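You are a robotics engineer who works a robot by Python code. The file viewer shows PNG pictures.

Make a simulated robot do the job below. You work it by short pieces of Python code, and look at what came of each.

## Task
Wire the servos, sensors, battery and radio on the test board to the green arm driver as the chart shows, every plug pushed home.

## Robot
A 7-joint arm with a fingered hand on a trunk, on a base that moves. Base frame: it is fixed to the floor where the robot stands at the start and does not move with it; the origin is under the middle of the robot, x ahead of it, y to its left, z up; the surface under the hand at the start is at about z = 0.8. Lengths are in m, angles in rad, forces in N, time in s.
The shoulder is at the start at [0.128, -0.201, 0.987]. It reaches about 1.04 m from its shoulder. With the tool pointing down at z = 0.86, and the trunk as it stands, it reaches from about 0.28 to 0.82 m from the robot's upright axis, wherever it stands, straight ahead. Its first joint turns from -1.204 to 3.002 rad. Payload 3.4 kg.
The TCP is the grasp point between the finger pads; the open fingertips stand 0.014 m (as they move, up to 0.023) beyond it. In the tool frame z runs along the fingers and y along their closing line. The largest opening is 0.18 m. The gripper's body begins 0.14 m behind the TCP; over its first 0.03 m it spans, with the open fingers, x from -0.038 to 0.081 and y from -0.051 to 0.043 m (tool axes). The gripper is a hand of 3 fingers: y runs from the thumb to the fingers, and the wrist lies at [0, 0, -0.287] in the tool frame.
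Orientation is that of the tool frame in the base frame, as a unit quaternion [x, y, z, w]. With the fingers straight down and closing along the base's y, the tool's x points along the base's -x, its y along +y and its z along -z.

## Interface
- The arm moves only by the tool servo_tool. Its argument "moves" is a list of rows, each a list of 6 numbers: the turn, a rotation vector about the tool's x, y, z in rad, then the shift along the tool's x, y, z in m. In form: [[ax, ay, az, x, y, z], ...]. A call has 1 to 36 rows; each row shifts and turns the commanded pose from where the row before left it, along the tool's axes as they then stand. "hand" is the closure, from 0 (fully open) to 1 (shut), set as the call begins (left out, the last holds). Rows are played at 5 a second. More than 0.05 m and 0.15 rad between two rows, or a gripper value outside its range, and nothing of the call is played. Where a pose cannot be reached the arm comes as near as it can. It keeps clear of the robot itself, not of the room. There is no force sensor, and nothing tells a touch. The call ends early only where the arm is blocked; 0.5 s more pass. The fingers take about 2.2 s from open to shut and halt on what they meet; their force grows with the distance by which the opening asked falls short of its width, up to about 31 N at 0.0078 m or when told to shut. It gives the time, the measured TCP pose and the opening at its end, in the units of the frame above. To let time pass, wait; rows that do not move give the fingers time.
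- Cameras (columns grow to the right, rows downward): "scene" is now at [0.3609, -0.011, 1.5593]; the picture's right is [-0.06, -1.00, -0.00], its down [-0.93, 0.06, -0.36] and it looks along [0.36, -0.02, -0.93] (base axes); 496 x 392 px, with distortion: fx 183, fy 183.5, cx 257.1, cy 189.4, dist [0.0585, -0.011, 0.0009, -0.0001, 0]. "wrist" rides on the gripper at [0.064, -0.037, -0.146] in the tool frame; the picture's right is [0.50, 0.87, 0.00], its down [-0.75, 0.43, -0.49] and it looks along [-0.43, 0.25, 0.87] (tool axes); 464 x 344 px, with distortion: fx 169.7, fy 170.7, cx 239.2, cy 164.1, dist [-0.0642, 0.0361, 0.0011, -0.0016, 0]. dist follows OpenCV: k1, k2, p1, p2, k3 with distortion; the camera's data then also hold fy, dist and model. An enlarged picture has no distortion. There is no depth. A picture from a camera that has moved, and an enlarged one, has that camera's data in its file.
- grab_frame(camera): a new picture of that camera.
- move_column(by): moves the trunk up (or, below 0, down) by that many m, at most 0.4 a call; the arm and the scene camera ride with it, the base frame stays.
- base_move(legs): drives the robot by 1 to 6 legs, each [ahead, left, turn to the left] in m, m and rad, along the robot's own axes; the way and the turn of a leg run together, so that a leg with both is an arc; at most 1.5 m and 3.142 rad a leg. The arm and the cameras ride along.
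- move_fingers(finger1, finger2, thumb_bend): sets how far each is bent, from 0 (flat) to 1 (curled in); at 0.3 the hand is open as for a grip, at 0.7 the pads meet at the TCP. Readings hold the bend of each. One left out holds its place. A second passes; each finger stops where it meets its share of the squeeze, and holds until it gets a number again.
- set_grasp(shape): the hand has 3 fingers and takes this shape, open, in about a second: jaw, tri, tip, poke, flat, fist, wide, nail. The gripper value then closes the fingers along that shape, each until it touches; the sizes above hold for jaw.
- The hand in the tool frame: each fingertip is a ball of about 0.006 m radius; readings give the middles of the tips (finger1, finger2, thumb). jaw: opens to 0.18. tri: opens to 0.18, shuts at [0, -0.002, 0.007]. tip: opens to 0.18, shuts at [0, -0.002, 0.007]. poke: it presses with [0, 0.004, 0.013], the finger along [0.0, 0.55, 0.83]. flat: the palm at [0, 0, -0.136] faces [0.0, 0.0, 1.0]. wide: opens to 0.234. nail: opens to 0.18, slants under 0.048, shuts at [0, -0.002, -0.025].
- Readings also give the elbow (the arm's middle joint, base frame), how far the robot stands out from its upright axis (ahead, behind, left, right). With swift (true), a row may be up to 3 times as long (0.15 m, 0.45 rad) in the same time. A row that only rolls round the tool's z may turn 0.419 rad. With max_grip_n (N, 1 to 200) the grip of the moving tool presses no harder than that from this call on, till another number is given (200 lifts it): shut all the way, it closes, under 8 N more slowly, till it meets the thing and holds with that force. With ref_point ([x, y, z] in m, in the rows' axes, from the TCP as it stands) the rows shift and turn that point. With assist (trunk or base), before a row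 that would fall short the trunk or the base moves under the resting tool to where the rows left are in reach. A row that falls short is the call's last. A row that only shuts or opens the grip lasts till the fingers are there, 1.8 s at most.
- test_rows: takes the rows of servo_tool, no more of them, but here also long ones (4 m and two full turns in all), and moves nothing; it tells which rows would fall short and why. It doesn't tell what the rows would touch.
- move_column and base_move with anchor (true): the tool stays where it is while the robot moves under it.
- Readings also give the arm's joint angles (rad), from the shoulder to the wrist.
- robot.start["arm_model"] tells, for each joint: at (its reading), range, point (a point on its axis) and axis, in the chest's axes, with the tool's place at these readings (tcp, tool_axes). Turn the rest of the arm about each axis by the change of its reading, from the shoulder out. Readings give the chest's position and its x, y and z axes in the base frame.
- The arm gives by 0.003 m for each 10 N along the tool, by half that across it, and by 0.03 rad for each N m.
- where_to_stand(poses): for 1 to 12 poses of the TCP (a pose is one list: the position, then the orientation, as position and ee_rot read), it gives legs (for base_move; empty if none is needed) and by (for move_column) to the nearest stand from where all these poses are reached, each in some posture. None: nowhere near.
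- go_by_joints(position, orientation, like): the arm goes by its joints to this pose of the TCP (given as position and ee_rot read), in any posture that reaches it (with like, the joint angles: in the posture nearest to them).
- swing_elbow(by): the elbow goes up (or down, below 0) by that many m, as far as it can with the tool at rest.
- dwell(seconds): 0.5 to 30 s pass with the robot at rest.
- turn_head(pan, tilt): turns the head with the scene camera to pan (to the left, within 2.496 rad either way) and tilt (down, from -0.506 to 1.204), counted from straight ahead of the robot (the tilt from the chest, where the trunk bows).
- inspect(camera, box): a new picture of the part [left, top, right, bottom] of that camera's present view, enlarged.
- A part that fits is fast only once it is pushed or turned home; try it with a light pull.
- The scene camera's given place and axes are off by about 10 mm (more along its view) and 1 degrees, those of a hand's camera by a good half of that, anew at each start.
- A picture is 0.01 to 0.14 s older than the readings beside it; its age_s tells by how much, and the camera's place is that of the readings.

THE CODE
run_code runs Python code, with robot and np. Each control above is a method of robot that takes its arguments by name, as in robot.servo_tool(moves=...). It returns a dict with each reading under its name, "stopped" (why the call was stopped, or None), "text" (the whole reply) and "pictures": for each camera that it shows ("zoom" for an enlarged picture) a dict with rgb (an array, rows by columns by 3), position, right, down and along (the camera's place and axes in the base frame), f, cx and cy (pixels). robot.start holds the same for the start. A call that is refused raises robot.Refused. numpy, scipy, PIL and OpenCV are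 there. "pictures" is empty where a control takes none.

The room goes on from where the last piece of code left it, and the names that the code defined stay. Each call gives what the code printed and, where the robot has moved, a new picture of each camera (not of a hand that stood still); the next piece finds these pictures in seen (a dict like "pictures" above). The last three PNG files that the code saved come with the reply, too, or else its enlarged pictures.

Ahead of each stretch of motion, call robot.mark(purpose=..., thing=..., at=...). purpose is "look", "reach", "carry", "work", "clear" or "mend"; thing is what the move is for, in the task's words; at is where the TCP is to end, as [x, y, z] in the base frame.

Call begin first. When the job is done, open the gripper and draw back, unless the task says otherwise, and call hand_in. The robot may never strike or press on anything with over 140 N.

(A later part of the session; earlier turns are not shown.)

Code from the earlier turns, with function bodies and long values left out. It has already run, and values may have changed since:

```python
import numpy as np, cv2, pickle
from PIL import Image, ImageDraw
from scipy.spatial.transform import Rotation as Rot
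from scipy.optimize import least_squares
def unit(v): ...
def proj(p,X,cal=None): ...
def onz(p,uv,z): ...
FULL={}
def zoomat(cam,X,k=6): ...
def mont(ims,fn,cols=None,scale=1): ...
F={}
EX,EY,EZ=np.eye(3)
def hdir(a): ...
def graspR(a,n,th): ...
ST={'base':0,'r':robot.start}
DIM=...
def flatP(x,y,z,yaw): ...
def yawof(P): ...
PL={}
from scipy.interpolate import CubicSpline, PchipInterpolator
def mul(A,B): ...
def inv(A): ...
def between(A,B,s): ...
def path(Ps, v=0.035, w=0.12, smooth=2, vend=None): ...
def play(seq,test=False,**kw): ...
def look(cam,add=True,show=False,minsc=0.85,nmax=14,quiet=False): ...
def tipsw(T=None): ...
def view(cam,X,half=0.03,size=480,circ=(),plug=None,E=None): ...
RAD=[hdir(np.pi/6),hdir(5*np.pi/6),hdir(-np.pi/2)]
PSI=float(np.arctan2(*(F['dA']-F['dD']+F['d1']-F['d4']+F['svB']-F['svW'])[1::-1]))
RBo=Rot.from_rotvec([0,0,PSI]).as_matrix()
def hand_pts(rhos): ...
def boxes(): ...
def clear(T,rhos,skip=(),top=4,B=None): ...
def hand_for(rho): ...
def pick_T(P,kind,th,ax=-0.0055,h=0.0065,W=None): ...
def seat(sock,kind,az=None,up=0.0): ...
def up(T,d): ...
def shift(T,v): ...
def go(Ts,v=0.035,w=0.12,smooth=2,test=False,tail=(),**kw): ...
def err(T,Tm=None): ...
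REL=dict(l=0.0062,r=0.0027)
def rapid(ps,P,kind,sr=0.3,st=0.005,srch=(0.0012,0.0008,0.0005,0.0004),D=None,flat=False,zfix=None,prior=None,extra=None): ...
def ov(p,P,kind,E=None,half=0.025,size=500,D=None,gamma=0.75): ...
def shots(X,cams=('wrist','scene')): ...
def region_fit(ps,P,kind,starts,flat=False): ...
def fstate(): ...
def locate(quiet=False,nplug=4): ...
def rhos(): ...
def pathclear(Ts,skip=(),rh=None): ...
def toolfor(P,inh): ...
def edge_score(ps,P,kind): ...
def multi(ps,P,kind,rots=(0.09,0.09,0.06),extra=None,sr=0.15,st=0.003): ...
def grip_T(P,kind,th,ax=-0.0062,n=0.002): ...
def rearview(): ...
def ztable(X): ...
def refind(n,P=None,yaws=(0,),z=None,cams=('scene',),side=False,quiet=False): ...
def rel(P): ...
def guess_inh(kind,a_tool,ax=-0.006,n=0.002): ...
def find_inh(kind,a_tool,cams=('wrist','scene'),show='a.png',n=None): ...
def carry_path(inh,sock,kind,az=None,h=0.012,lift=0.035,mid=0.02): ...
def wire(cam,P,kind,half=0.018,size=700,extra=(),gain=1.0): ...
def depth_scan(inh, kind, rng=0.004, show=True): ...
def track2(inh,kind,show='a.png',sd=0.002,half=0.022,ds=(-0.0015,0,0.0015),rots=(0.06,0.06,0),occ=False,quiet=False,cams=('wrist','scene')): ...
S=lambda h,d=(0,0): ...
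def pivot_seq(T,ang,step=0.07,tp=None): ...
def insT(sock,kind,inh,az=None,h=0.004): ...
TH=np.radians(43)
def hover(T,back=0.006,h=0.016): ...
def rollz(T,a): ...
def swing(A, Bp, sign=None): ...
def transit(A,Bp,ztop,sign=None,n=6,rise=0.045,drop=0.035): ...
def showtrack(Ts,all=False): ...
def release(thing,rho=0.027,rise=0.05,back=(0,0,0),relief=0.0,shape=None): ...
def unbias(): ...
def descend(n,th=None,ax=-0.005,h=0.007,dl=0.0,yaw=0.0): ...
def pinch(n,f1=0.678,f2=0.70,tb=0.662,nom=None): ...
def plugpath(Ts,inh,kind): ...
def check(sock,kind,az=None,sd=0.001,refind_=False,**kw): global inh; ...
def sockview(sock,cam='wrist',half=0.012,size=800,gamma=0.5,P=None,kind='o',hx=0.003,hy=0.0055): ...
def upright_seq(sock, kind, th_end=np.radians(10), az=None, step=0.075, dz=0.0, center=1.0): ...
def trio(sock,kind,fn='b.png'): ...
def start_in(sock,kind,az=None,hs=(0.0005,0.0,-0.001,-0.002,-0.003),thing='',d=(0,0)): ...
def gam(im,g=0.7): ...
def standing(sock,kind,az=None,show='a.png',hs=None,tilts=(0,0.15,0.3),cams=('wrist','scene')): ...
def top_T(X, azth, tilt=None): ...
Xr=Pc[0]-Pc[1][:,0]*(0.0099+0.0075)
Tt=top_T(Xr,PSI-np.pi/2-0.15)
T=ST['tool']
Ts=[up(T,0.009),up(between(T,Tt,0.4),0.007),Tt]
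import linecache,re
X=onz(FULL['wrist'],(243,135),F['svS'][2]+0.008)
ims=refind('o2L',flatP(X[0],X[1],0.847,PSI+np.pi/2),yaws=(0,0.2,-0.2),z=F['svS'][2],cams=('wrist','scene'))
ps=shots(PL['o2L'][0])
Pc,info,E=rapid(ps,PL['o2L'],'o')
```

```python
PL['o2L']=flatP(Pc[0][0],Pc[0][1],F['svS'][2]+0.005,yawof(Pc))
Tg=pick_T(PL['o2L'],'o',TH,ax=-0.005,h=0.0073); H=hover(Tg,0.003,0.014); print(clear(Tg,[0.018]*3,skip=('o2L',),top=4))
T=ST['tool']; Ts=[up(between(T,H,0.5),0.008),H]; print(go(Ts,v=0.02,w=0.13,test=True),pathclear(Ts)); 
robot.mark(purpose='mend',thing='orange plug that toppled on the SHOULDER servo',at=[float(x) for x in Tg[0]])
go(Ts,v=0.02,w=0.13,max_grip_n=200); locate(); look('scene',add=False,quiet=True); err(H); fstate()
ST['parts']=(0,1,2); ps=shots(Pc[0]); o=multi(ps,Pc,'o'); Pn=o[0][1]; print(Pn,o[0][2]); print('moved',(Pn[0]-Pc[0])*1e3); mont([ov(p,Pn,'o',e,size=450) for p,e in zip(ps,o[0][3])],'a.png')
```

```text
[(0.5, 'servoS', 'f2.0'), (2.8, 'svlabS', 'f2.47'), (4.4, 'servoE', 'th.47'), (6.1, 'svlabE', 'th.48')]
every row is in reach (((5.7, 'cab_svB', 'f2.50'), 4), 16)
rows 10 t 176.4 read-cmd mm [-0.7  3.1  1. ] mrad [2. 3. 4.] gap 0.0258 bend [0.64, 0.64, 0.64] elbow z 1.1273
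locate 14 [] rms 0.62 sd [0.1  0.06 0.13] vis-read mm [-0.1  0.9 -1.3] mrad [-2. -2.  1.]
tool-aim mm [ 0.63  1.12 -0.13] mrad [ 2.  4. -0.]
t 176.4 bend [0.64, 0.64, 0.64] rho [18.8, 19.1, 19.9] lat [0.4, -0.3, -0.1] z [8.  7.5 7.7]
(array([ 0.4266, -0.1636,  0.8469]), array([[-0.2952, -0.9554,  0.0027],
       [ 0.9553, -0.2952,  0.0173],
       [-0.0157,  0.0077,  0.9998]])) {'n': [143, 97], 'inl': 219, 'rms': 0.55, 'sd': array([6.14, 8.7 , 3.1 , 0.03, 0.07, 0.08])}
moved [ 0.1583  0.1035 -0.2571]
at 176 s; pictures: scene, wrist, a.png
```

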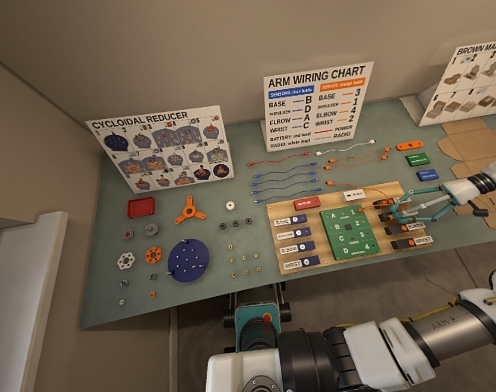

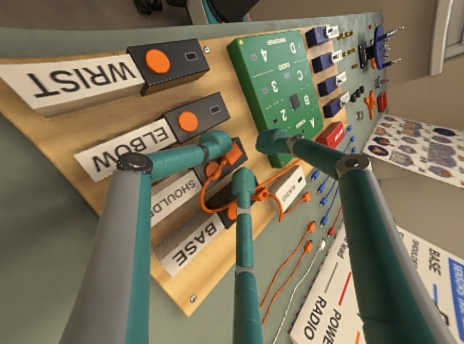

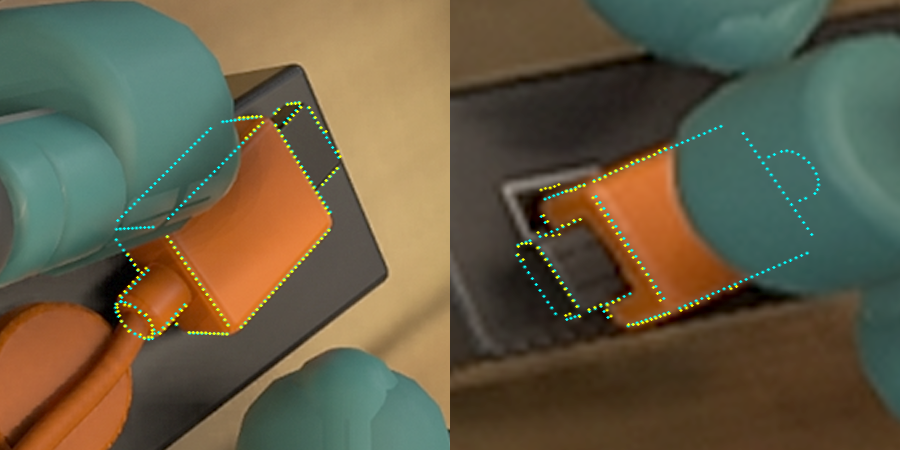

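```python
PL['o2L']=flatP(Pn[0][0],Pn[0][1],Pn[0][2],yawof(Pn)); P=PL['o2L']
Tg=pick_T(P,'o',TH,ax=-0.005,h=0.0073); go([hover(Tg,0.001,0.007),Tg],v=0.008,w=0.06,smooth=1); locate(); look('scene',add=False,quiet=True); err(Tg)
ims=refind('o2L',z=F['svS'][2]-0.0002,cams=('wrist','scene')); rel(PL['o2L']); fstate(); mont(ims,'a.png')
```

```text
rows 4 t 177.6 read-cmd mm [-0.6  3.6  0.6] mrad [ 1. -1.  7.] gap 0.0257 bend [0.64, 0.64, 0.64] elbow z 1.1241
locate 18 [] rms 0.52 sd [0.07 0.05 0.1 ] vis-read mm [-0.7  0.5  0.1] mrad [ 1. -1. -0.]
tool-aim mm [-0.48  0.1   1.04] mrad [ 2. -4.  2.]
o2L [ 0.4264 -0.1635  0.847 ] 1.872 [201, 38] 211 0.71
tips in plug mm [[13.7, 0.0, 22.1], [-6.2, -16.6, 3.0], [-6.0, 17.4, 0.8]]
t 177.6 bend [0.64, 0.64, 0.64] rho [18.8, 19.0, 19.9] lat [0.4, -0.8, -0.1] z [8.  6.3 7.7]
at 178 s; pictures: scene, wrist, a.png
```

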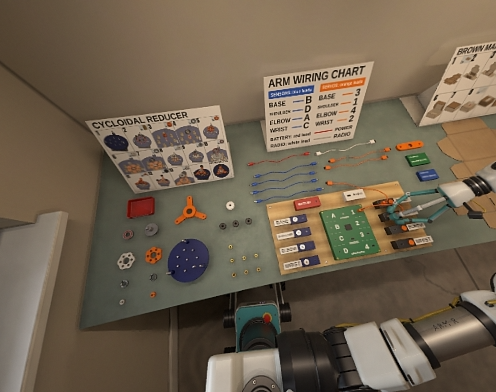

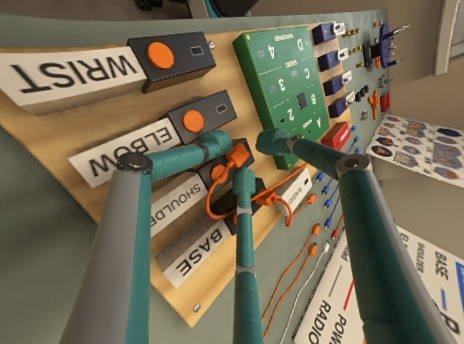

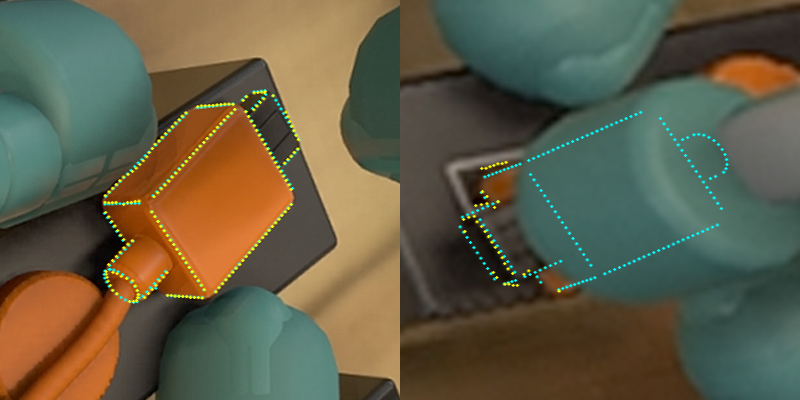

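```python
P=PL['o2L']; play([shift(ST['cmd'],P[1][:,0]*0.0012)]); locate(quiet=True); rel(P)
inh=pinch('o2L',f1=0.675,f2=0.71,tb=0.66)
```

```text
rows 1 t 178.2 read-cmd mm [-1.2  3.4  1.4] mrad [ 3. -2.  7.] gap 0.0256 bend [0.64, 0.64, 0.64] elbow z 1.1268
tips in plug mm [[15.1, 0.2, 21.8], [-4.8, -16.4, 2.7], [-4.6, 17.6, 0.5]]
t 179.4 bend [0.67, 0.71, 0.66] rho [14.0, 5.6, 16.0] lat [1.1, -4.9, -0.3] z [8.1 3.6 6.7]
locate 18 [] rms 0.62 sd [0.08 0.05 0.1 ] vis-read mm [-0.4  0.9 -1. ] mrad [-1. -1. -0.]
pinch dist 23.3 tips h [65.5 59.4 50.1]
inh [125] scores [82, 79, 78] sd [ 7.19 10.9   4.45  0.12  0.32  0.4 ]
theta 41.2 z in plug [ 0.75  0.02 -0.66] tips in plug mm [[9.2, -7.6, 14.9], [-3.3, -10.2, 7.4], [-3.6, 12.7, 2.9]]
inh [129, 36] scores [(104, np.float64(-0.8)), (104, np.float64(-0.8)), (103, np.float64(-0.9)), (103, np.float64(-0.8)), (102, np.float64(-0.9)), (100, np.float64(-1.0))] moved mm [-0.4  0.2  0.6] deg [3.5 0.3 0.2]
theta 40.9 z in plug [ 0.76 -0.03 -0.65] tips in plug mm [[9.5, -7.0, 14.8], [-3.0, -9.9, 7.4], [-3.2, 12.6, 1.5]]
lowest mm 43.9
at 180 s; pictures: scene, wrist, a.png
```

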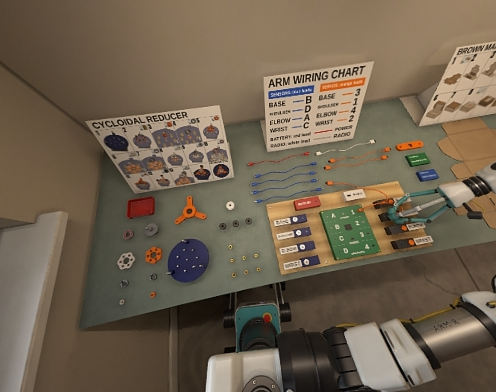

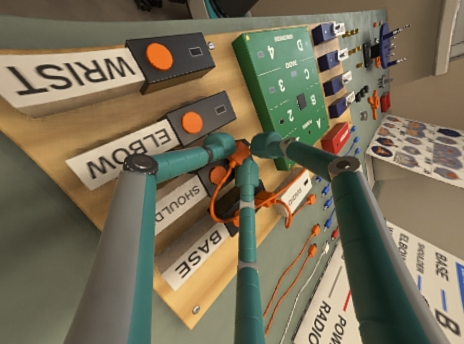

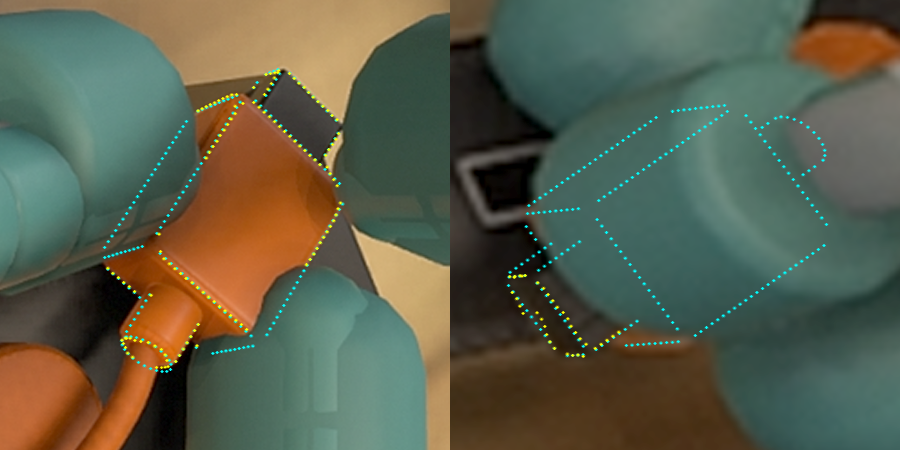

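```python
r=robot.grab_frame(camera='wrist'); print([k for k in r]); print(r.get('fingertips'),r.get('bend'),r.get('clock'))
P=mul(ST['tool'],inh); c=[(t,0.0055) for t in tipsw()]
mont([gam(view('wrist',P[0],0.025,800,circ=c,plug=[(P,'o')])),gam(view('scene',P[0],0.035,800,circ=c,plug=[(P,'o')]))],'b.png')
```

```text
['stopped', 'text', 'taken', 'pictures']
None None None
at 180 s; pictures: b.png
```

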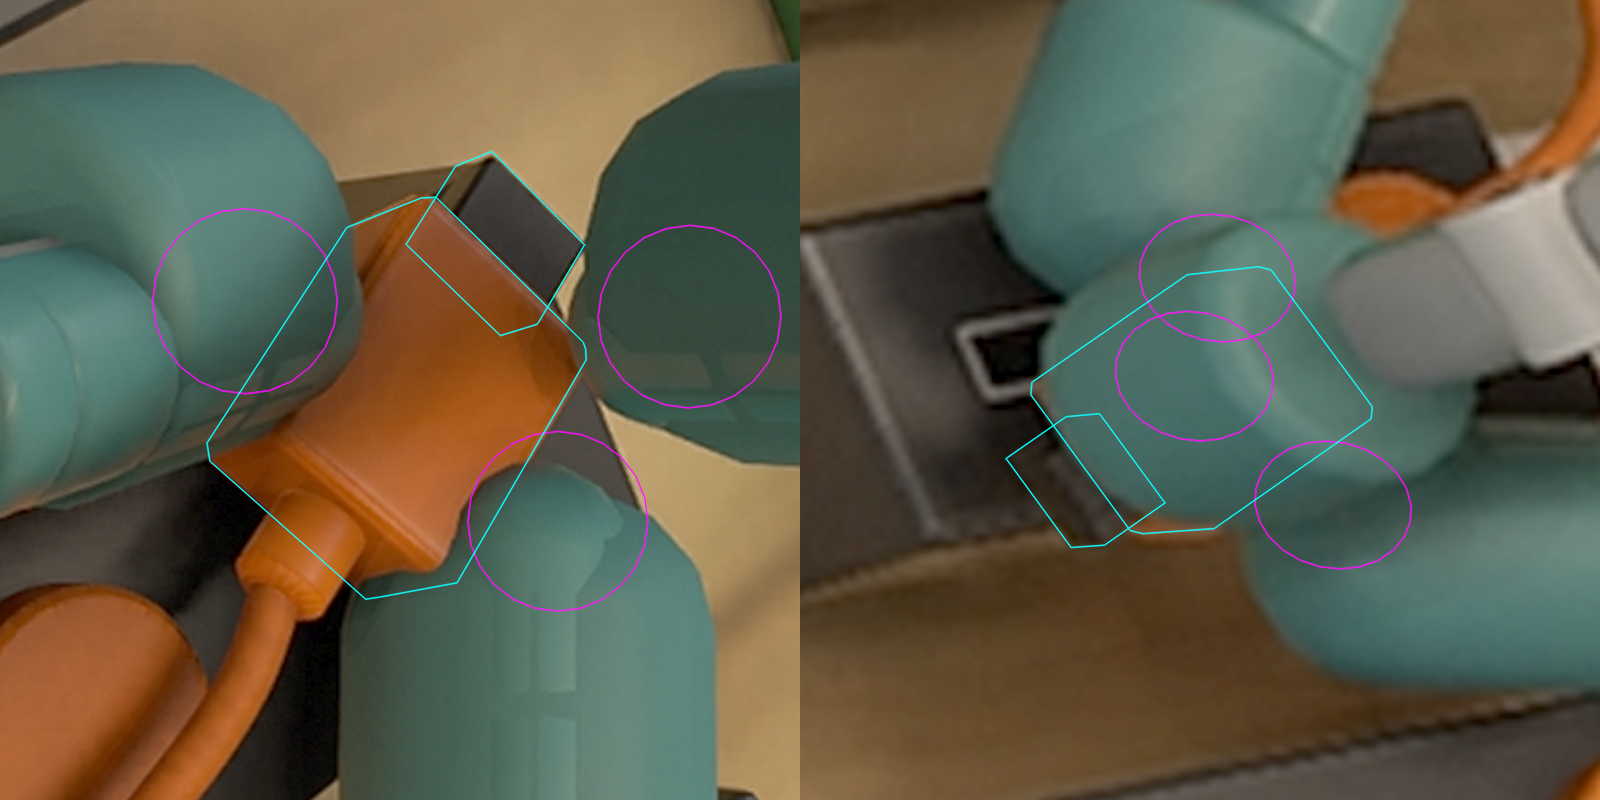

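```python
robot.mark(purpose='carry',thing='orange lead plug to the SHOULDER servo socket',at=[float(x) for x in insT('svS','o',inh)[0]])
T=ST['tool']; go([up(T,0.004),shift(T,RBo@np.array([0.008,0.0,0.014]))],v=0.007); fstate(); check('svS','o',sd=0.001);
```

```text
rows 4 t 180.7 read-cmd mm [-2.5  3.5 -0. ] mrad [ 3. -2.  7.] gap 0.0084 bend [0.67, 0.67, 0.66] elbow z 1.1321
t 180.7 bend [0.67, 0.67, 0.66] rho [13.8, 13.6, 14.0] lat [-0.0, -0.2, -0.1] z [6.8 6.1 7.3]
locate 18 [] rms 0.6 sd [0.09 0.05 0.11] vis-read mm [0.1 0.6 0.3] mrad [-2. -1. -0.]
inh [132, 41] scores [(112, np.float64(1.5)), (111, np.float64(1.5)), (95, np.float64(-0.1)), (64, np.float64(1.0)), (57, np.float64(0.9)), (55, np.float64(0.7))] moved mm [-1.4 -0.6 -2.4] deg [13.9  0.6 -9.1]
pinch 24.0 theta 39.7 z in plug [ 0.77 -0.06 -0.64] tips in plug mm [[10.1, 0.9, 18.7], [-3.6, -12.1, 4.4], [-2.7, 11.7, 1.3]]
svS tip off mm [-2.21  8.46] tip h 18.31 face h 18.71 tilt/yaw deg [ 56.1  74.5 -65.6]
at 181 s; pictures: scene, wrist, a.png
```

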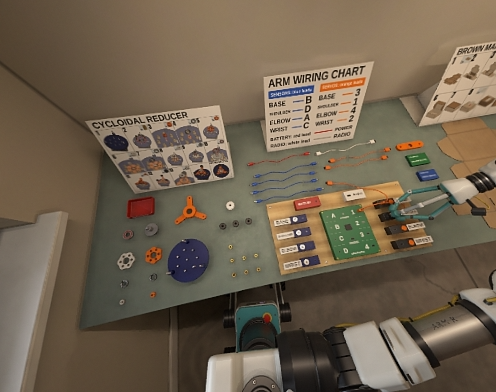

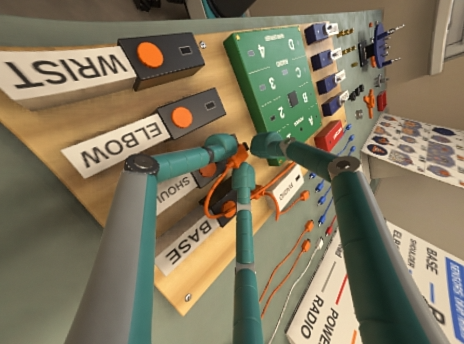

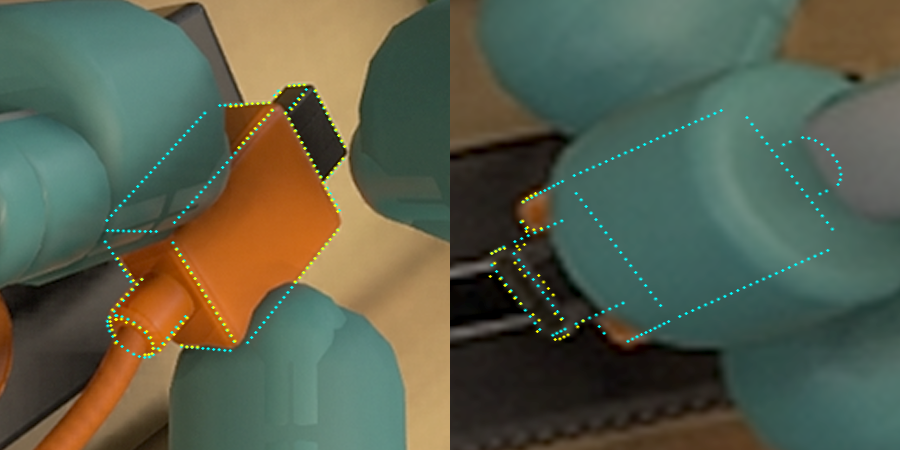

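```python
def tipv(i,rho): return RAD[i]*rho+EZ*0.007
def roll_T(P,th,rho2,rhot,ax=-0.005,n=0.002,dl=0.0):
    # tool pose with the line finger2 -> thumb along the plug's l axis and the tool's z at th from the plug's axis
    a,l,nn=P[1].T; lt=unit(tipv(2,rhot)-tipv(1,rho2)); z=np.cos(th)*a-np.sin(th)*nn
    Rw=np.stack([l,z,np.cross(l,z)],1); Rt=np.stack([lt,EZ,np.cross(lt,EZ)],1); R=Rw@Rt.T
    return P[0]+a*ax+nn*n+l*dl-R@(tipv(2,rhot)+tipv(1,rho2))/2,R
def rhot_for(rho2,D): return (-rho2+np.sqrt(4*D*D-3*rho2*rho2))/2
P=flatP(0.7,0.0,0.805,np.pi/2); Bt={'table':boxes()['table']}
for rho2 in(0.001,0.004,0.007,0.0139):
    for th in(43,50,55,60,70):
        rt=rhot_for(rho2,0.024); T=roll_T(P,np.radians(th),rho2,rt); rh=[0.0125,rho2+0.002,rt+0.005]
        Pp,Rr,lab=hand_pts(rh); z=(Pp@T[1].T+T[0])[:,2]-Rr-0.8; o=[(round(min(z[[l.startswith(k) for l in lab]])*1e3,1)) for k in('f2','th')]
        i_=mul(inv(T),P); f1=(tipv(0,0.0125)-i_[0])@i_[1]; Ti=toolfor(seat('d3','o',None,0.004),i_)
        print(round(rho2*1e3),th,'table clearance f2,th',o,'f1 in plug',(f1*1e3).round(1),'at 3mm in',clear(Ti,[0.0125,rho2,rt],top=1))
```

```text
1 43 table clearance f2,th [np.float64(-4.2), np.float64(1.1)] f1 in plug [  3.1 -17.3  10.7] at 3mm in [(2.0, 'driver', 'f1.47')]
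1 50 table clearance f2,th [np.float64(-2.5), np.float64(1.1)] f1 in plug [  4.1 -17.3   9.6] at 3mm in [(-0.5, 'driver', 'f1.47')]
1 55 table clearance f2,th [np.float64(-1.3), np.float64(1.1)] f1 in plug [  4.7 -17.3   8.8] at 3mm in [(-2.3, 'driver', 'f1.47')]
1 60 table clearance f2,th [np.float64(-0.1), np.float64(1.1)] f1 in plug [  5.3 -17.3   7.9] at 3mm in [(-3.9, 'driver', 'f1.47')]
1 70 table clearance f2,th [np.float64(0.6), np.float64(1.1)] f1 in plug [  6.2 -17.3   6.1] at 3mm in [(-8.4, 'driver', 'f1.50')]
4 43 table clearance f2,th [np.float64(-3.4), np.float64(0.7)] f1 in plug [  5.1 -14.1  12.8] at 3mm in [(-0.2, 'driver', 'f1.47')]
4 50 table clearance f2,th [np.float64(-1.8), np.float64(0.7)] f1 in plug [  6.3 -14.1  11.5] at 3mm in [(-3.1, 'driver', 'f1.47')]
4 55 table clearance f2,th [np.float64(-0.7), np.float64(0.8)] f1 in plug [  7.1 -14.1  10.5] at 3mm in [(-5.0, 'driver', 'f1.47')]
4 60 table clearance f2,th [np.float64(0.4), np.float64(0.8)] f1 in plug [  7.8 -14.1   9.4] at 3mm in [(-6.8, 'driver', 'f1.47')]
4 70 table clearance f2,th [np.float64(0.7), np.float64(1.0)] f1 in plug [  8.9 -14.1   7. ] at 3mm in [(-11.8, 'driver', 'f1.50')]
7 43 table clearance f2,th [np.float64(-2.6), np.float64(0.3)] f1 in plug [  6.6 -10.4  14.5] at 3mm in [(-2.0, 'driver', 'f1.47')]
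7 50 table clearance f2,th [np.float64(-1.0), np.float64(0.4)] f1 in plug [  8.  -10.4  12.9] at 3mm in [(-5.1, 'driver', 'f1.47')]
7 55 table clearance f2,th [np.float64(0.0), np.float64(0.5)] f1 in plug [  9.  -10.4  11.8] at 3mm in [(-7.2, 'driver', 'f1.47')]
7 60 table clearance f2,th [np.float64(0.5), np.float64(0.6)] f1 in plug [  9.8 -10.4  10.5] at 3mm in [(-9.1, 'driver', 'f1.47')]
7 70 table clearance f2,th [np.float64(0.7), np.float64(0.8)] f1 in plug [ 11.  -10.4   7.8] at 3mm in [(-14.4, 'driver', 'f1.50')]
14 43 table clearance f2,th [np.float64(-0.2), np.float64(-1.2)] f1 in plug [ 8.2  0.1 16.2] at 3mm in [(-3.9, 'driver', 'f1.47')]
14 50 table clearance f2,th [np.float64(0.6), np.float64(-0.4)] f1 in plug [ 9.9  0.1 14.5] at 3mm in [(-7.2, 'driver', 'f1.47')]
14 55 table clearance f2,th [np.float64(0.6), np.float64(-0.2)] f1 in plug [10.9  0.1 13.1] at 3mm in [(-9.4, 'driver', 'f1.47')]
14 60 table clearance f2,th [np.float64(0.7), np.float64(-0.1)] f1 in plug [11.8  0.1 11.7] at 3mm in [(-11.6, 'driver', 'f1.50')]
14 70 table clearance f2,th [np.float64(0.9), np.float64(0.3)] f1 in plug [13.3  0.1  8.6] at 3mm in [(-17.3, 'driver', 'f1.50')]
at 181 s; pictures: none, as the robot has not moved
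```

```python
robot.mark(purpose='mend',thing='orange plug (grip too light): set it down and grip it anew',at=[float(x) for x in F['svS']+[0,0,0.02]])
P=mul(ST['tool'],inh); print(P); Q=flatP(*(F['svS']+RBo@np.array([-0.002,-0.007,0.0]))[:2],F['svS'][2]+0.0062,PSI+np.pi/2+0.05); T=toolfor(Q,inh); print(clear(T,rhos(),top=3)); print((tipsw(T)[:,2]-F['svS'][2])*1e3)
go([T],v=0.008,w=0.08); check('svS','o',sd=0.001,show=None); P=mul(ST['tool'],inh); print(RBo.T@(P[0]-F['svS'])*1e3,P[1])
C=ST['cmd']; play([C,C,up(C,0.003),up(C,0.010),up(C,0.016)],hand=hand_for(0.0185)); locate(); look('scene',add=False,quiet=True)
ims=refind('o2L',flatP(*P[0],yawof(P)),yaws=(0,0.2,-0.2),z=F['svS'][2]-0.0002,cams=('wrist','scene')); mont(ims,'a.png')
```

```text
(array([ 0.4327, -0.1632,  0.8615]), array([[-0.3078, -0.9497,  0.058 ],
       [ 0.9497, -0.303 ,  0.0794],
       [-0.0578,  0.0795,  0.9952]]))
[(1.8, 'servoS', 'th.47'), (2.9, 'svlabS', 'th.47'), (6.3, 'servoE', 'th.50')]
[24.886  10.62    7.5037]
rows 4 t 181.9 read-cmd mm [-0.8  3.7  2.1] mrad [3. 2. 1.] gap 0.0032 bend [0.67, 0.72, 0.68] elbow z 1.1141
locate 13 [] rms 0.51 sd [0.09 0.06 0.14] vis-read mm [-0.3  1.3  0.3] mrad [-2. -1.  1.]
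inh [11, 15] scores [(20, np.float64(-0.8)), (18, np.float64(0.5)), (11, np.float64(0.1)), (11, np.float64(-0.7)), (9, np.float64(0.5)), (9, np.float64(-0.8))] moved mm [-1.3 -0.1  0.2] deg [ 8.6 13.4  7. ]
pinch 11.5 theta 29.0 z in plug [ 0.88 -0.24 -0.42] tips in plug mm [[7.1, 2.8, 20.4], [-9.0, 7.6, -3.9], [-1.4, 7.7, 4.7]]
svS tip off mm [-3.63  8.63] tip h 4.74 face h 6.28 tilt/yaw deg [ 48.1  69.4 -74. ]
[-0.551  -7.5602  8.4632] [[-0.2894 -0.9522  0.098 ]
 [ 0.9315 -0.2566  0.2578]
 [-0.2203  0.1659  0.9612]]
rows 5 t 183.3 read-cmd mm [-1.4  3.6  2.2] mrad [1. 2. 1.] gap 0.0258 bend [0.64, 0.64, 0.64] elbow z 1.1185
locate 18 [] rms 0.63 sd [0.08 0.05 0.11] vis-read mm [ 0.4  1.6 -1.4] mrad [ 0. -0.  0.]
o2L [ 0.4032 -0.1703  0.847 ] 1.963 [10, 44] 37 0.84
at 183 s; pictures: scene, wrist, a.png
```

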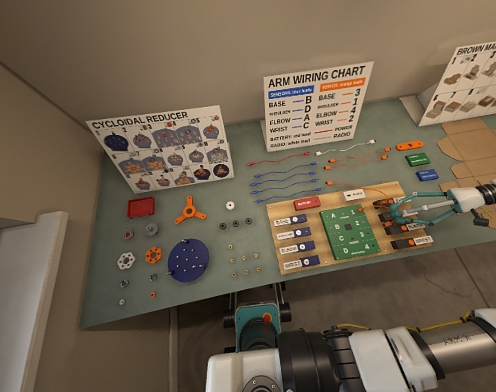

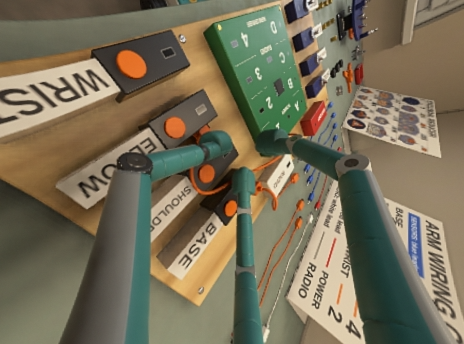

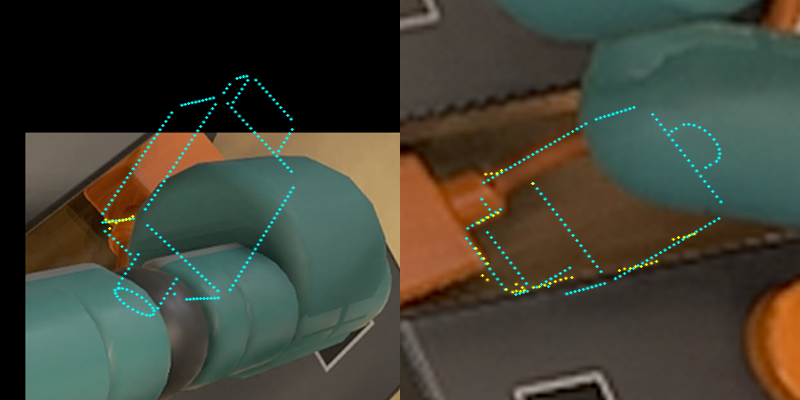

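```python
X=onz(FULL['scene'],(385,224),0.815); print(X, RBo.T@(X-F['svS']))
mont([gam(view('scene',X,0.05,800)),gam(view('wrist',X,0.05,800))],'a.png'); mont([view('scene',X+[0.03,0,0.02],0.14,800)],'b.png')
```

```text
[ 0.405  -0.1523  0.815 ] [-0.0252  0.0059 -0.0272]
at 183 s; pictures: a.png, b.png
```

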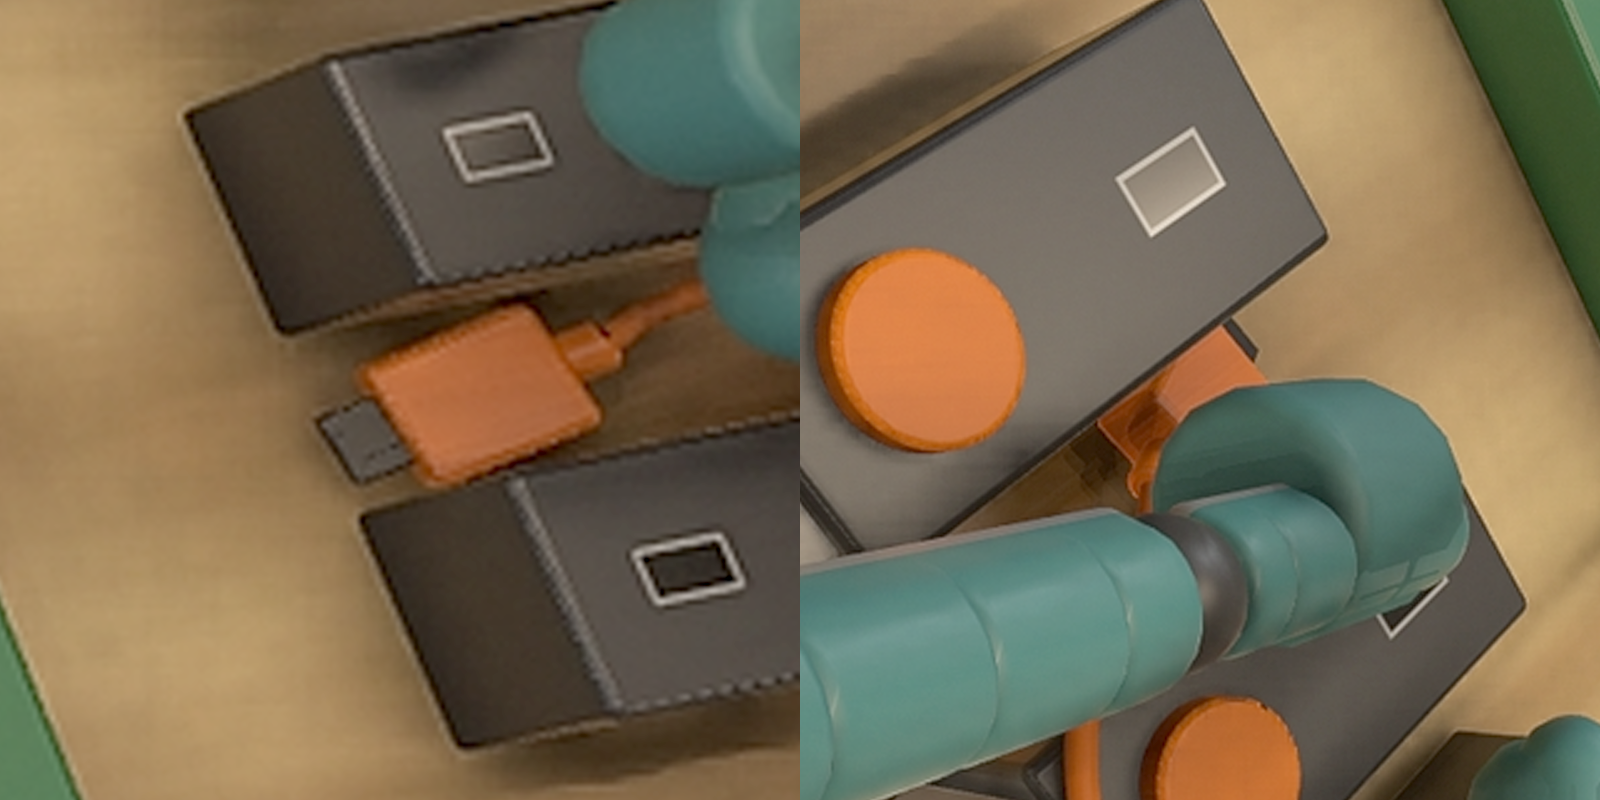

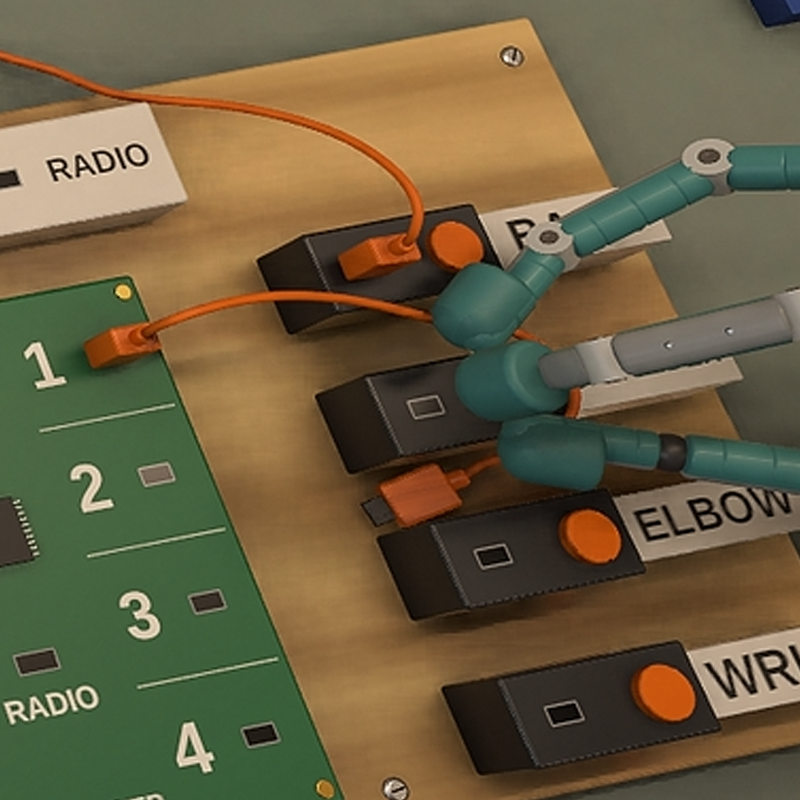

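```python
def crop(cam,X,k,scale=2):
    p=zoomat(cam,X,k); im=Image.fromarray(gam(p['rgb'])).resize((p['rgb'].shape[1]*scale,p['rgb'].shape[0]*scale),Image.BICUBIC); d=ImageDraw.Draw(im)
    for u in range(0,p['rgb'].shape[1],50): d.line([u*scale,0,u*scale,8],fill='yellow'); d.text((u*scale+2,8),str(u),fill='yellow')
    for v in range(0,p['rgb'].shape[0],50): d.line([0,v*scale,8,v*scale],fill='yellow'); d.text((10,v*scale),str(v),fill='yellow')
    return p,im
Xc=F['svS']+[0.005,0.0,0.01]; pw,a=crop('wrist',Xc,2.6); pscn,b=crop('scene',Xc,6); mont([a,b],'a.png')
ST['parts']=(0,1,2); ps=shots(X); g=(X+[0,0,0.004],graspR(hdir(PSI+1.75),EZ,0.0)); 
outs=[]
for pit in(0.2,0.5):
  for z in(0.816,0.822):
    Xg=onz(FULL['scene'],proj(FULL['scene'],X+[-0.002,-0.003,0]),z); Q=flatP(*Xg,PSI+1.8); Q=(Q[0],Q[1]@Rot.from_rotvec([0,pit,0]).as_matrix()); Q=region_fit(ps,Q,'o',[Q])[0][1]; outs+=multi(ps,Q,'o',st=0.01)[:1]
outs.sort(key=lambda a:-a[0]); Pg=outs[0][1]; print([round(o[0]) for o in outs],Pg,RBo.T@(Pg[0]-F['svS'])); mont([ov(p,Pg,'o',e,size=450) for p,e in zip(ps,outs[0][3])],'b.png')
```

```text
[89, 89, 87, 48] (array([ 0.404 , -0.1577,  0.8204]), array([[-0.2715, -0.9538, -0.1284],
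       [ 0.8657, -0.3003,  0.4004],
       [-0.4205, -0.0024,  0.9073]])) [-0.0268  0.0006 -0.0218]
at 183 s; pictures: a.png, b.png
```

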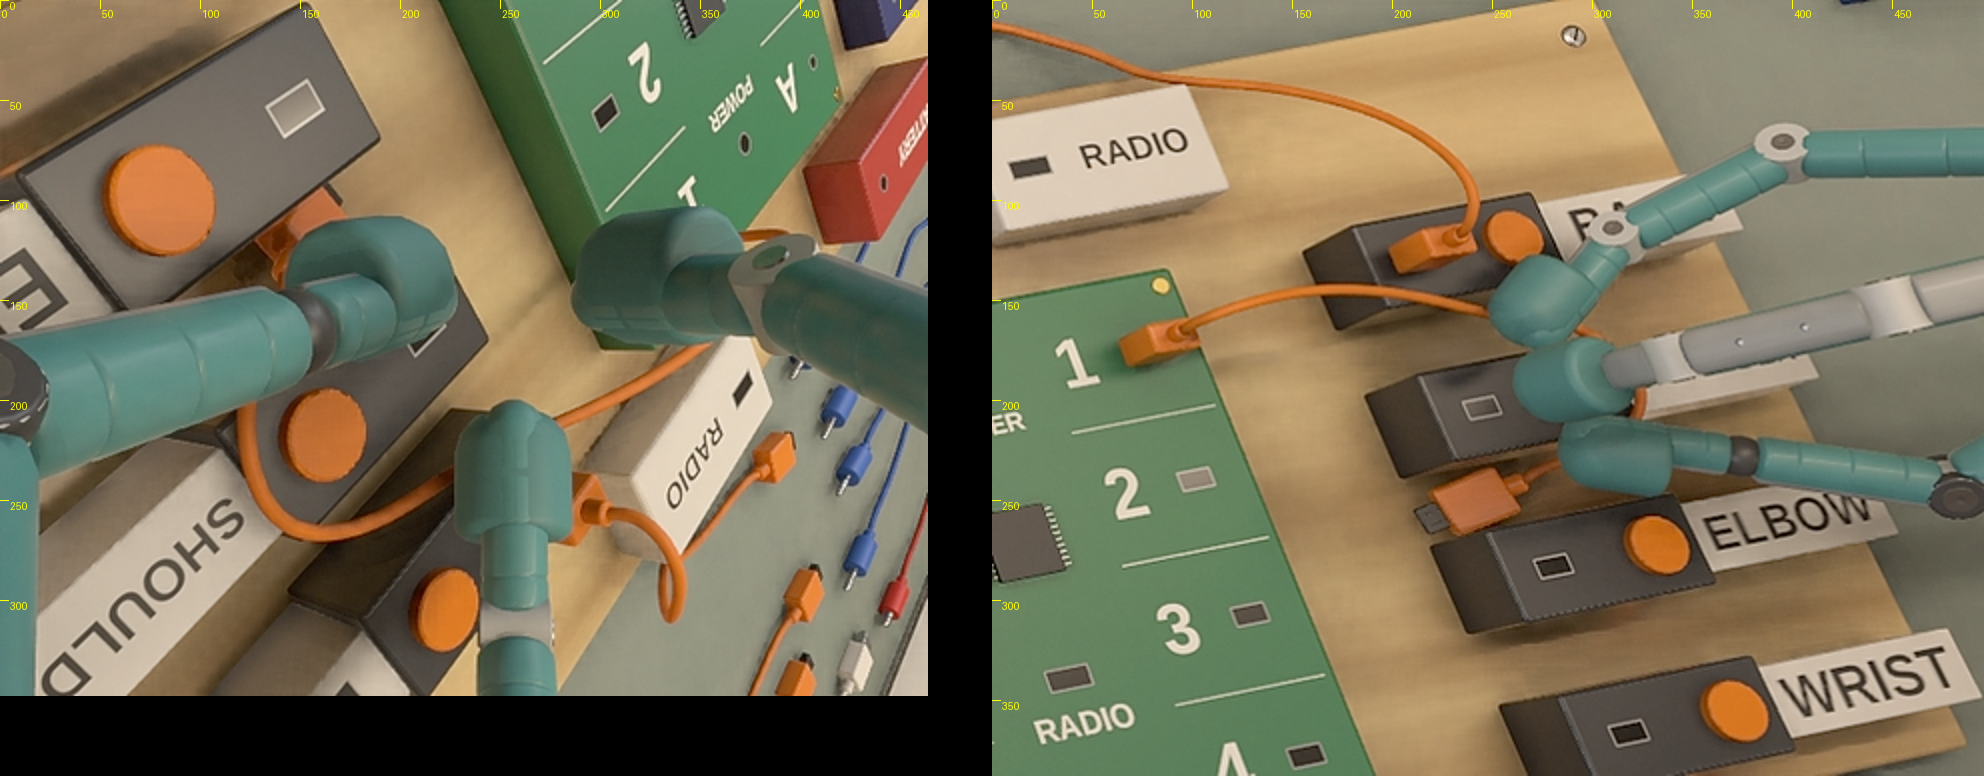

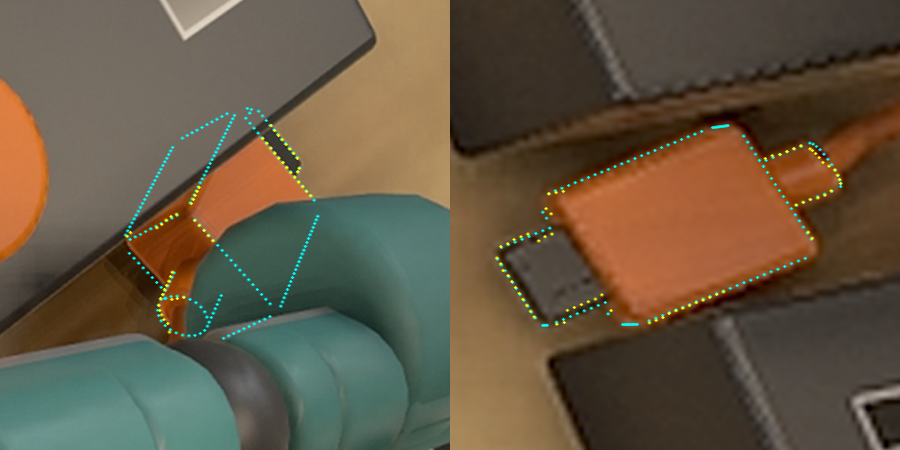

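```python
def cord_fit(PA,PB,obs,init=None,L=0.245,N=33,wl=1.0):
    rb=0.0099+REL['l']; A=PA[0]-PA[1][:,0]*rb; B=PB[0]-PB[1][:,0]*rb; ta=-PA[1][:,0]; tb=-PB[1][:,0]; Lc=L-2*REL['l']; ds=Lc/(N-1)
    K=np.array([A,A+ta*0.02]+list(init or [(A+B)/2+[0,0,0.05]])+[B+tb*0.02,B]); sk=np.r_[0,np.cumsum(np.linalg.norm(np.diff(K,axis=0),axis=1))]; X0=CubicSpline(sk,K)(np.linspace(0,sk[-1],N))
    def full_(x): return np.r_[[A],x.reshape(-1,3),[B]]
    def f(x):
        X=full_(x); d=np.diff(X,axis=0); ln=np.linalg.norm(d,axis=1); o=[(ln-ln.mean())/0.0003,[(ln.sum()-Lc)/0.004*wl],(np.diff(X,2,axis=0)/0.0015).ravel(),(d[0]/ln[0]-ta)/0.1,(-d[-1]/ln[-1]-tb)/0.1]
        for p,uv in obs:
            if not len(uv): continue
            q=proj(p,X); uv=np.array(uv,float); e=np.diff(q,axis=0); t=np.clip(((uv[:,None]-q[None,:-1])*e[None]).sum(2)/((e*e).sum(1)+1e-9)[None],0,1)
            o.append(np.linalg.norm(uv[:,None]-q[None,:-1]-t[...,None]*e[None],axis=2).min(1)/0.7)
        return np.concatenate(o)
    sol=least_squares(f,X0[1:-1].ravel(),x_scale=1e-3,max_nfev=60,loss='soft_l1',f_scale=3); return full_(sol.x)
def drawcord(p,X,scale=2):
    im=cv2.resize(gam(p['rgb']),None,fx=scale,fy=scale,interpolation=cv2.INTER_CUBIC)
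    for i,q in enumerate(proj(p,X)):
        c=tuple(np.round((q+0.5)*scale).astype(int)); cv2.circle(im,c,2,(0,255,255),-1)
        if i%4==0: cv2.putText(im,str(i),(c[0]+4,c[1]-4),0,0.45,(255,255,0),1)
    return im
uw=[(124,205),(125,230),(135,255),(160,267),(190,256),(224,237),(285,209),(320,193),(352,173),(375,118),(395,118)]
us=[(272,238),(282,233),(323,207),(323,197),(298,166),(245,155),(210,147),(175,144),(140,149),(110,160)]
C=cord_fit(Pg,seat('d1','o'),[(pw,uw),(pscn,us)],init=[np.array([0.43,-0.2,0.85]),np.array([0.465,-0.16,0.87]),np.array([0.475,-0.1,0.89])])
print(np.linalg.norm(np.diff(C,axis=0),axis=1).sum()); print(((C-F['svS'])@RBo*1e3).round(0)[:20].tolist()); mont([drawcord(pw,C),drawcord(pscn,C)],'a.png')
```

```text
0.2397058324142339
[[-24.0, -14.0, -15.0], [-23.0, -20.0, -12.0], [-21.0, -27.0, -8.0], [-20.0, -33.0, -4.0], [-17.0, -39.0, 0.0], [-14.0, -45.0, 3.0], [-8.0, -49.0, 3.0], [-1.0, -52.0, 3.0], [7.0, -52.0, 3.0], [13.0, -48.0, 4.0], [17.0, -42.0, 5.0], [19.0, -35.0, 6.0], [21.0, -28.0, 8.0], [23.0, -21.0, 10.0], [25.0, -14.0, 12.0], [26.0, -7.0, 15.0], [28.0, -0.0, 18.0], [30.0, 6.0, 20.0], [32.0, 13.0, 23.0], [34.0, 20.0, 26.0]]
at 183 s; pictures: a.png
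```

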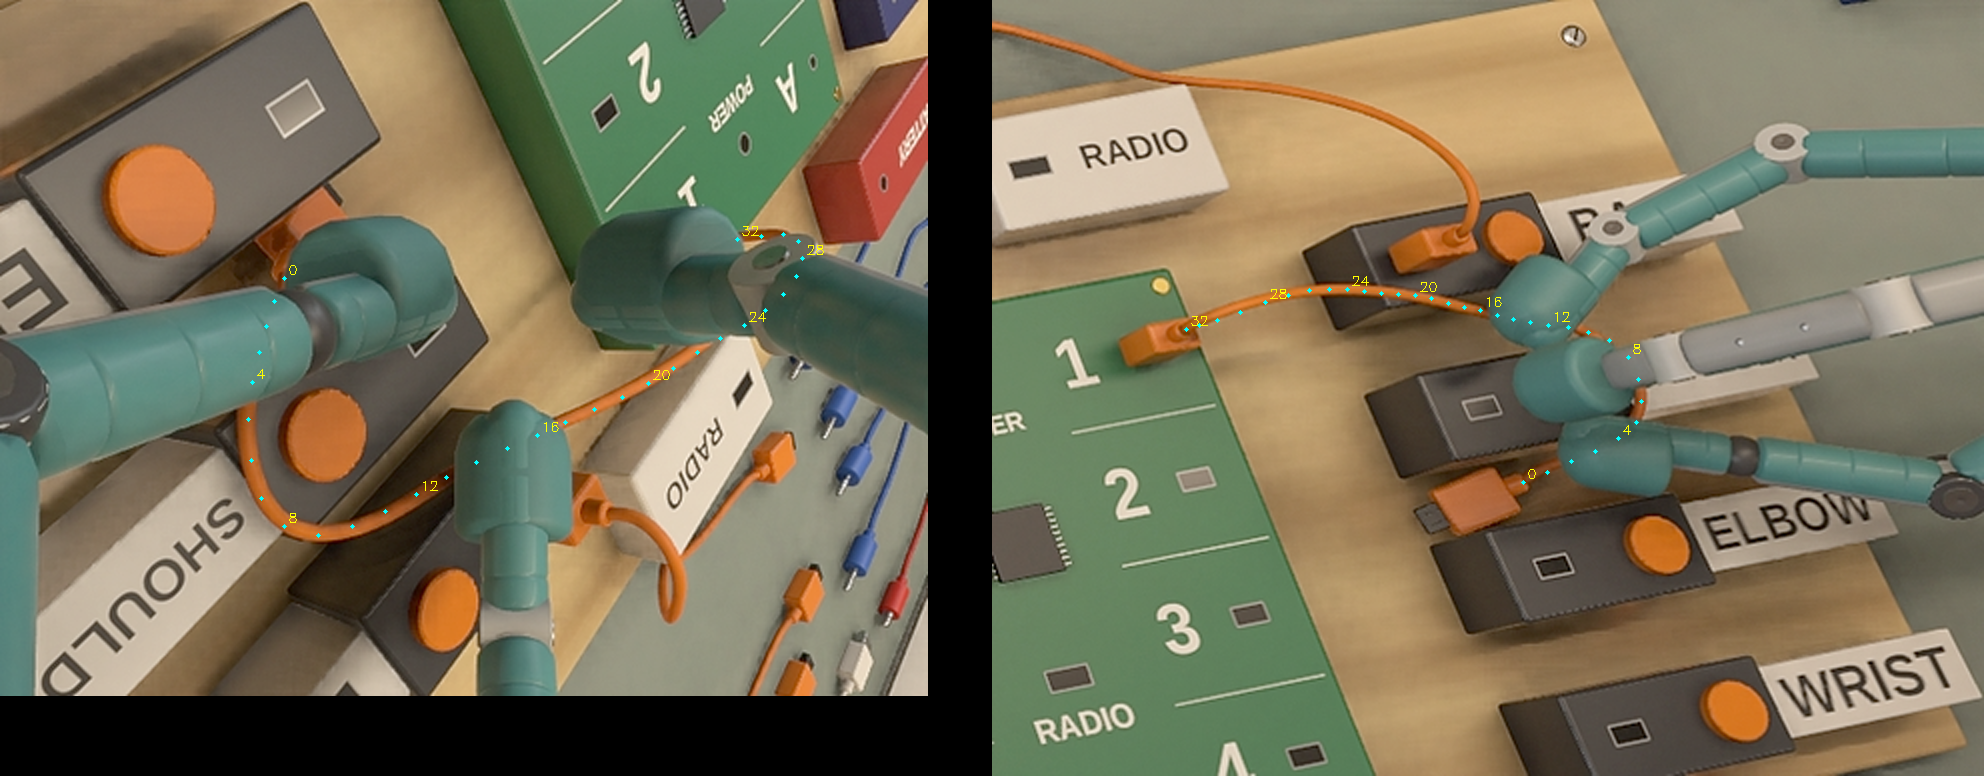

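```python
PL.pop('o2L',None); c=C[20]; dr=unit((C[22]-C[18])*[1,1,0]); azc=np.arctan2(dr[1],dr[0]); side=hdir(azc-np.pi/2)
Tb=top_T(c-side*0.004-EZ*0.012,azc-np.pi/2-2*np.pi/3); print(c,azc,tipsw(Tb)-c); print(clear(Tb,rhos(),top=4))
def cordclear(T,Cs,rh=None):
    Pp,Rr,lab=hand_pts(rh or rhos()); Pp=Pp@T[1].T+T[0]; X=np.concatenate([CubicSpline(np.arange(len(c)),c)(np.arange(0,len(c)-1,0.25)) for c in Cs]); d=np.linalg.norm(Pp[:,None]-X[None],axis=2)-Rr[:,None]-0.0017; i,j=np.unravel_index(d.argmin(),d.shape); return round(d[i,j]*1e3,1),lab[i],j/4
T=ST['tool']; Ts=[up(between(T,Tb,0.15),0.022),up(between(T,Tb,0.7),0.032),up(Tb,0.025),Tb]
print([cordclear(Q,[C]) for Q in path([T]+Ts,0.02,0.2)],pathclear(Ts),go(Ts,v=0.025,w=0.13,test=True))
```

```text
[ 0.4627 -0.1248  0.8709] 1.4994212054570366 [[-0.0121  0.0176 -0.0128]
 [ 0.0159 -0.0011 -0.0119]
 [-0.0143 -0.0155 -0.0124]]
[(6.5, 'in_svB', 'f2.47'), (10.8, 'cab_svB', 'f2.47'), (11.3, 'servoS', 'th.0'), (12.3, 'servoB', 'f2.0')]
[(np.float64(11.7), 'f2.0', np.float64(15.5)), (np.float64(16.5), 'f2.0', np.float64(16.5)), (np.float64(19.0), 'f2.0', np.float64(18.0)), (np.float64(17.4), 'f2.0', np.float64(19.0)), (np.float64(13.9), 'f2.0', np.float64(20.0)), (np.float64(6.3), 'f1.0', np.float64(22.25)), (np.float64(5.0), 'th.0', np.float64(17.5)), (np.float64(5.4), 'th.1', np.float64(17.25))] (((3.7, 'cab_svB', 'f2.47'), 6), 17) every row is in reach
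at 183 s; pictures: scene, wrist
```

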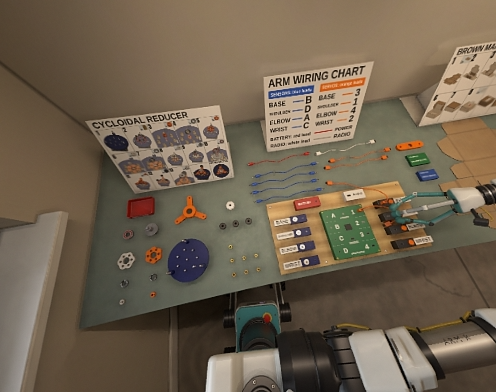

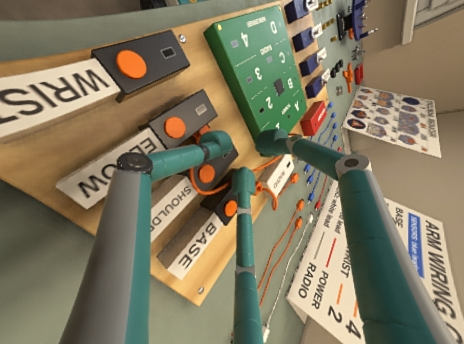

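```python
robot.mark(purpose='mend',thing='cord of the orange plug that fell between the servos',at=[float(x) for x in Tb[0]])
go(Ts,v=0.022,w=0.12); locate(); look('scene',add=False,quiet=True); err(Tb)
pw=zoomat('wrist',c,2.6); pscn=zoomat('scene',c,6); mont([drawcord(pw,C),drawcord(pscn,C)],'a.png')
```

```text
rows 11 t 186.5 read-cmd mm [-3.   3.3  0.2] mrad [-2. -5. -0.] gap 0.0258 bend [0.64, 0.64, 0.64] elbow z 1.2418
locate 10 [] rms 0.63 sd [0.11 0.1  0.08] vis-read mm [ 0.7  1.4 -1.5] mrad [-0.  0.  0.]
tool-aim mm [-1.38 -0.47 -2.08] mrad [-3. -8.  1.]
at 187 s; pictures: scene, wrist, a.png
```

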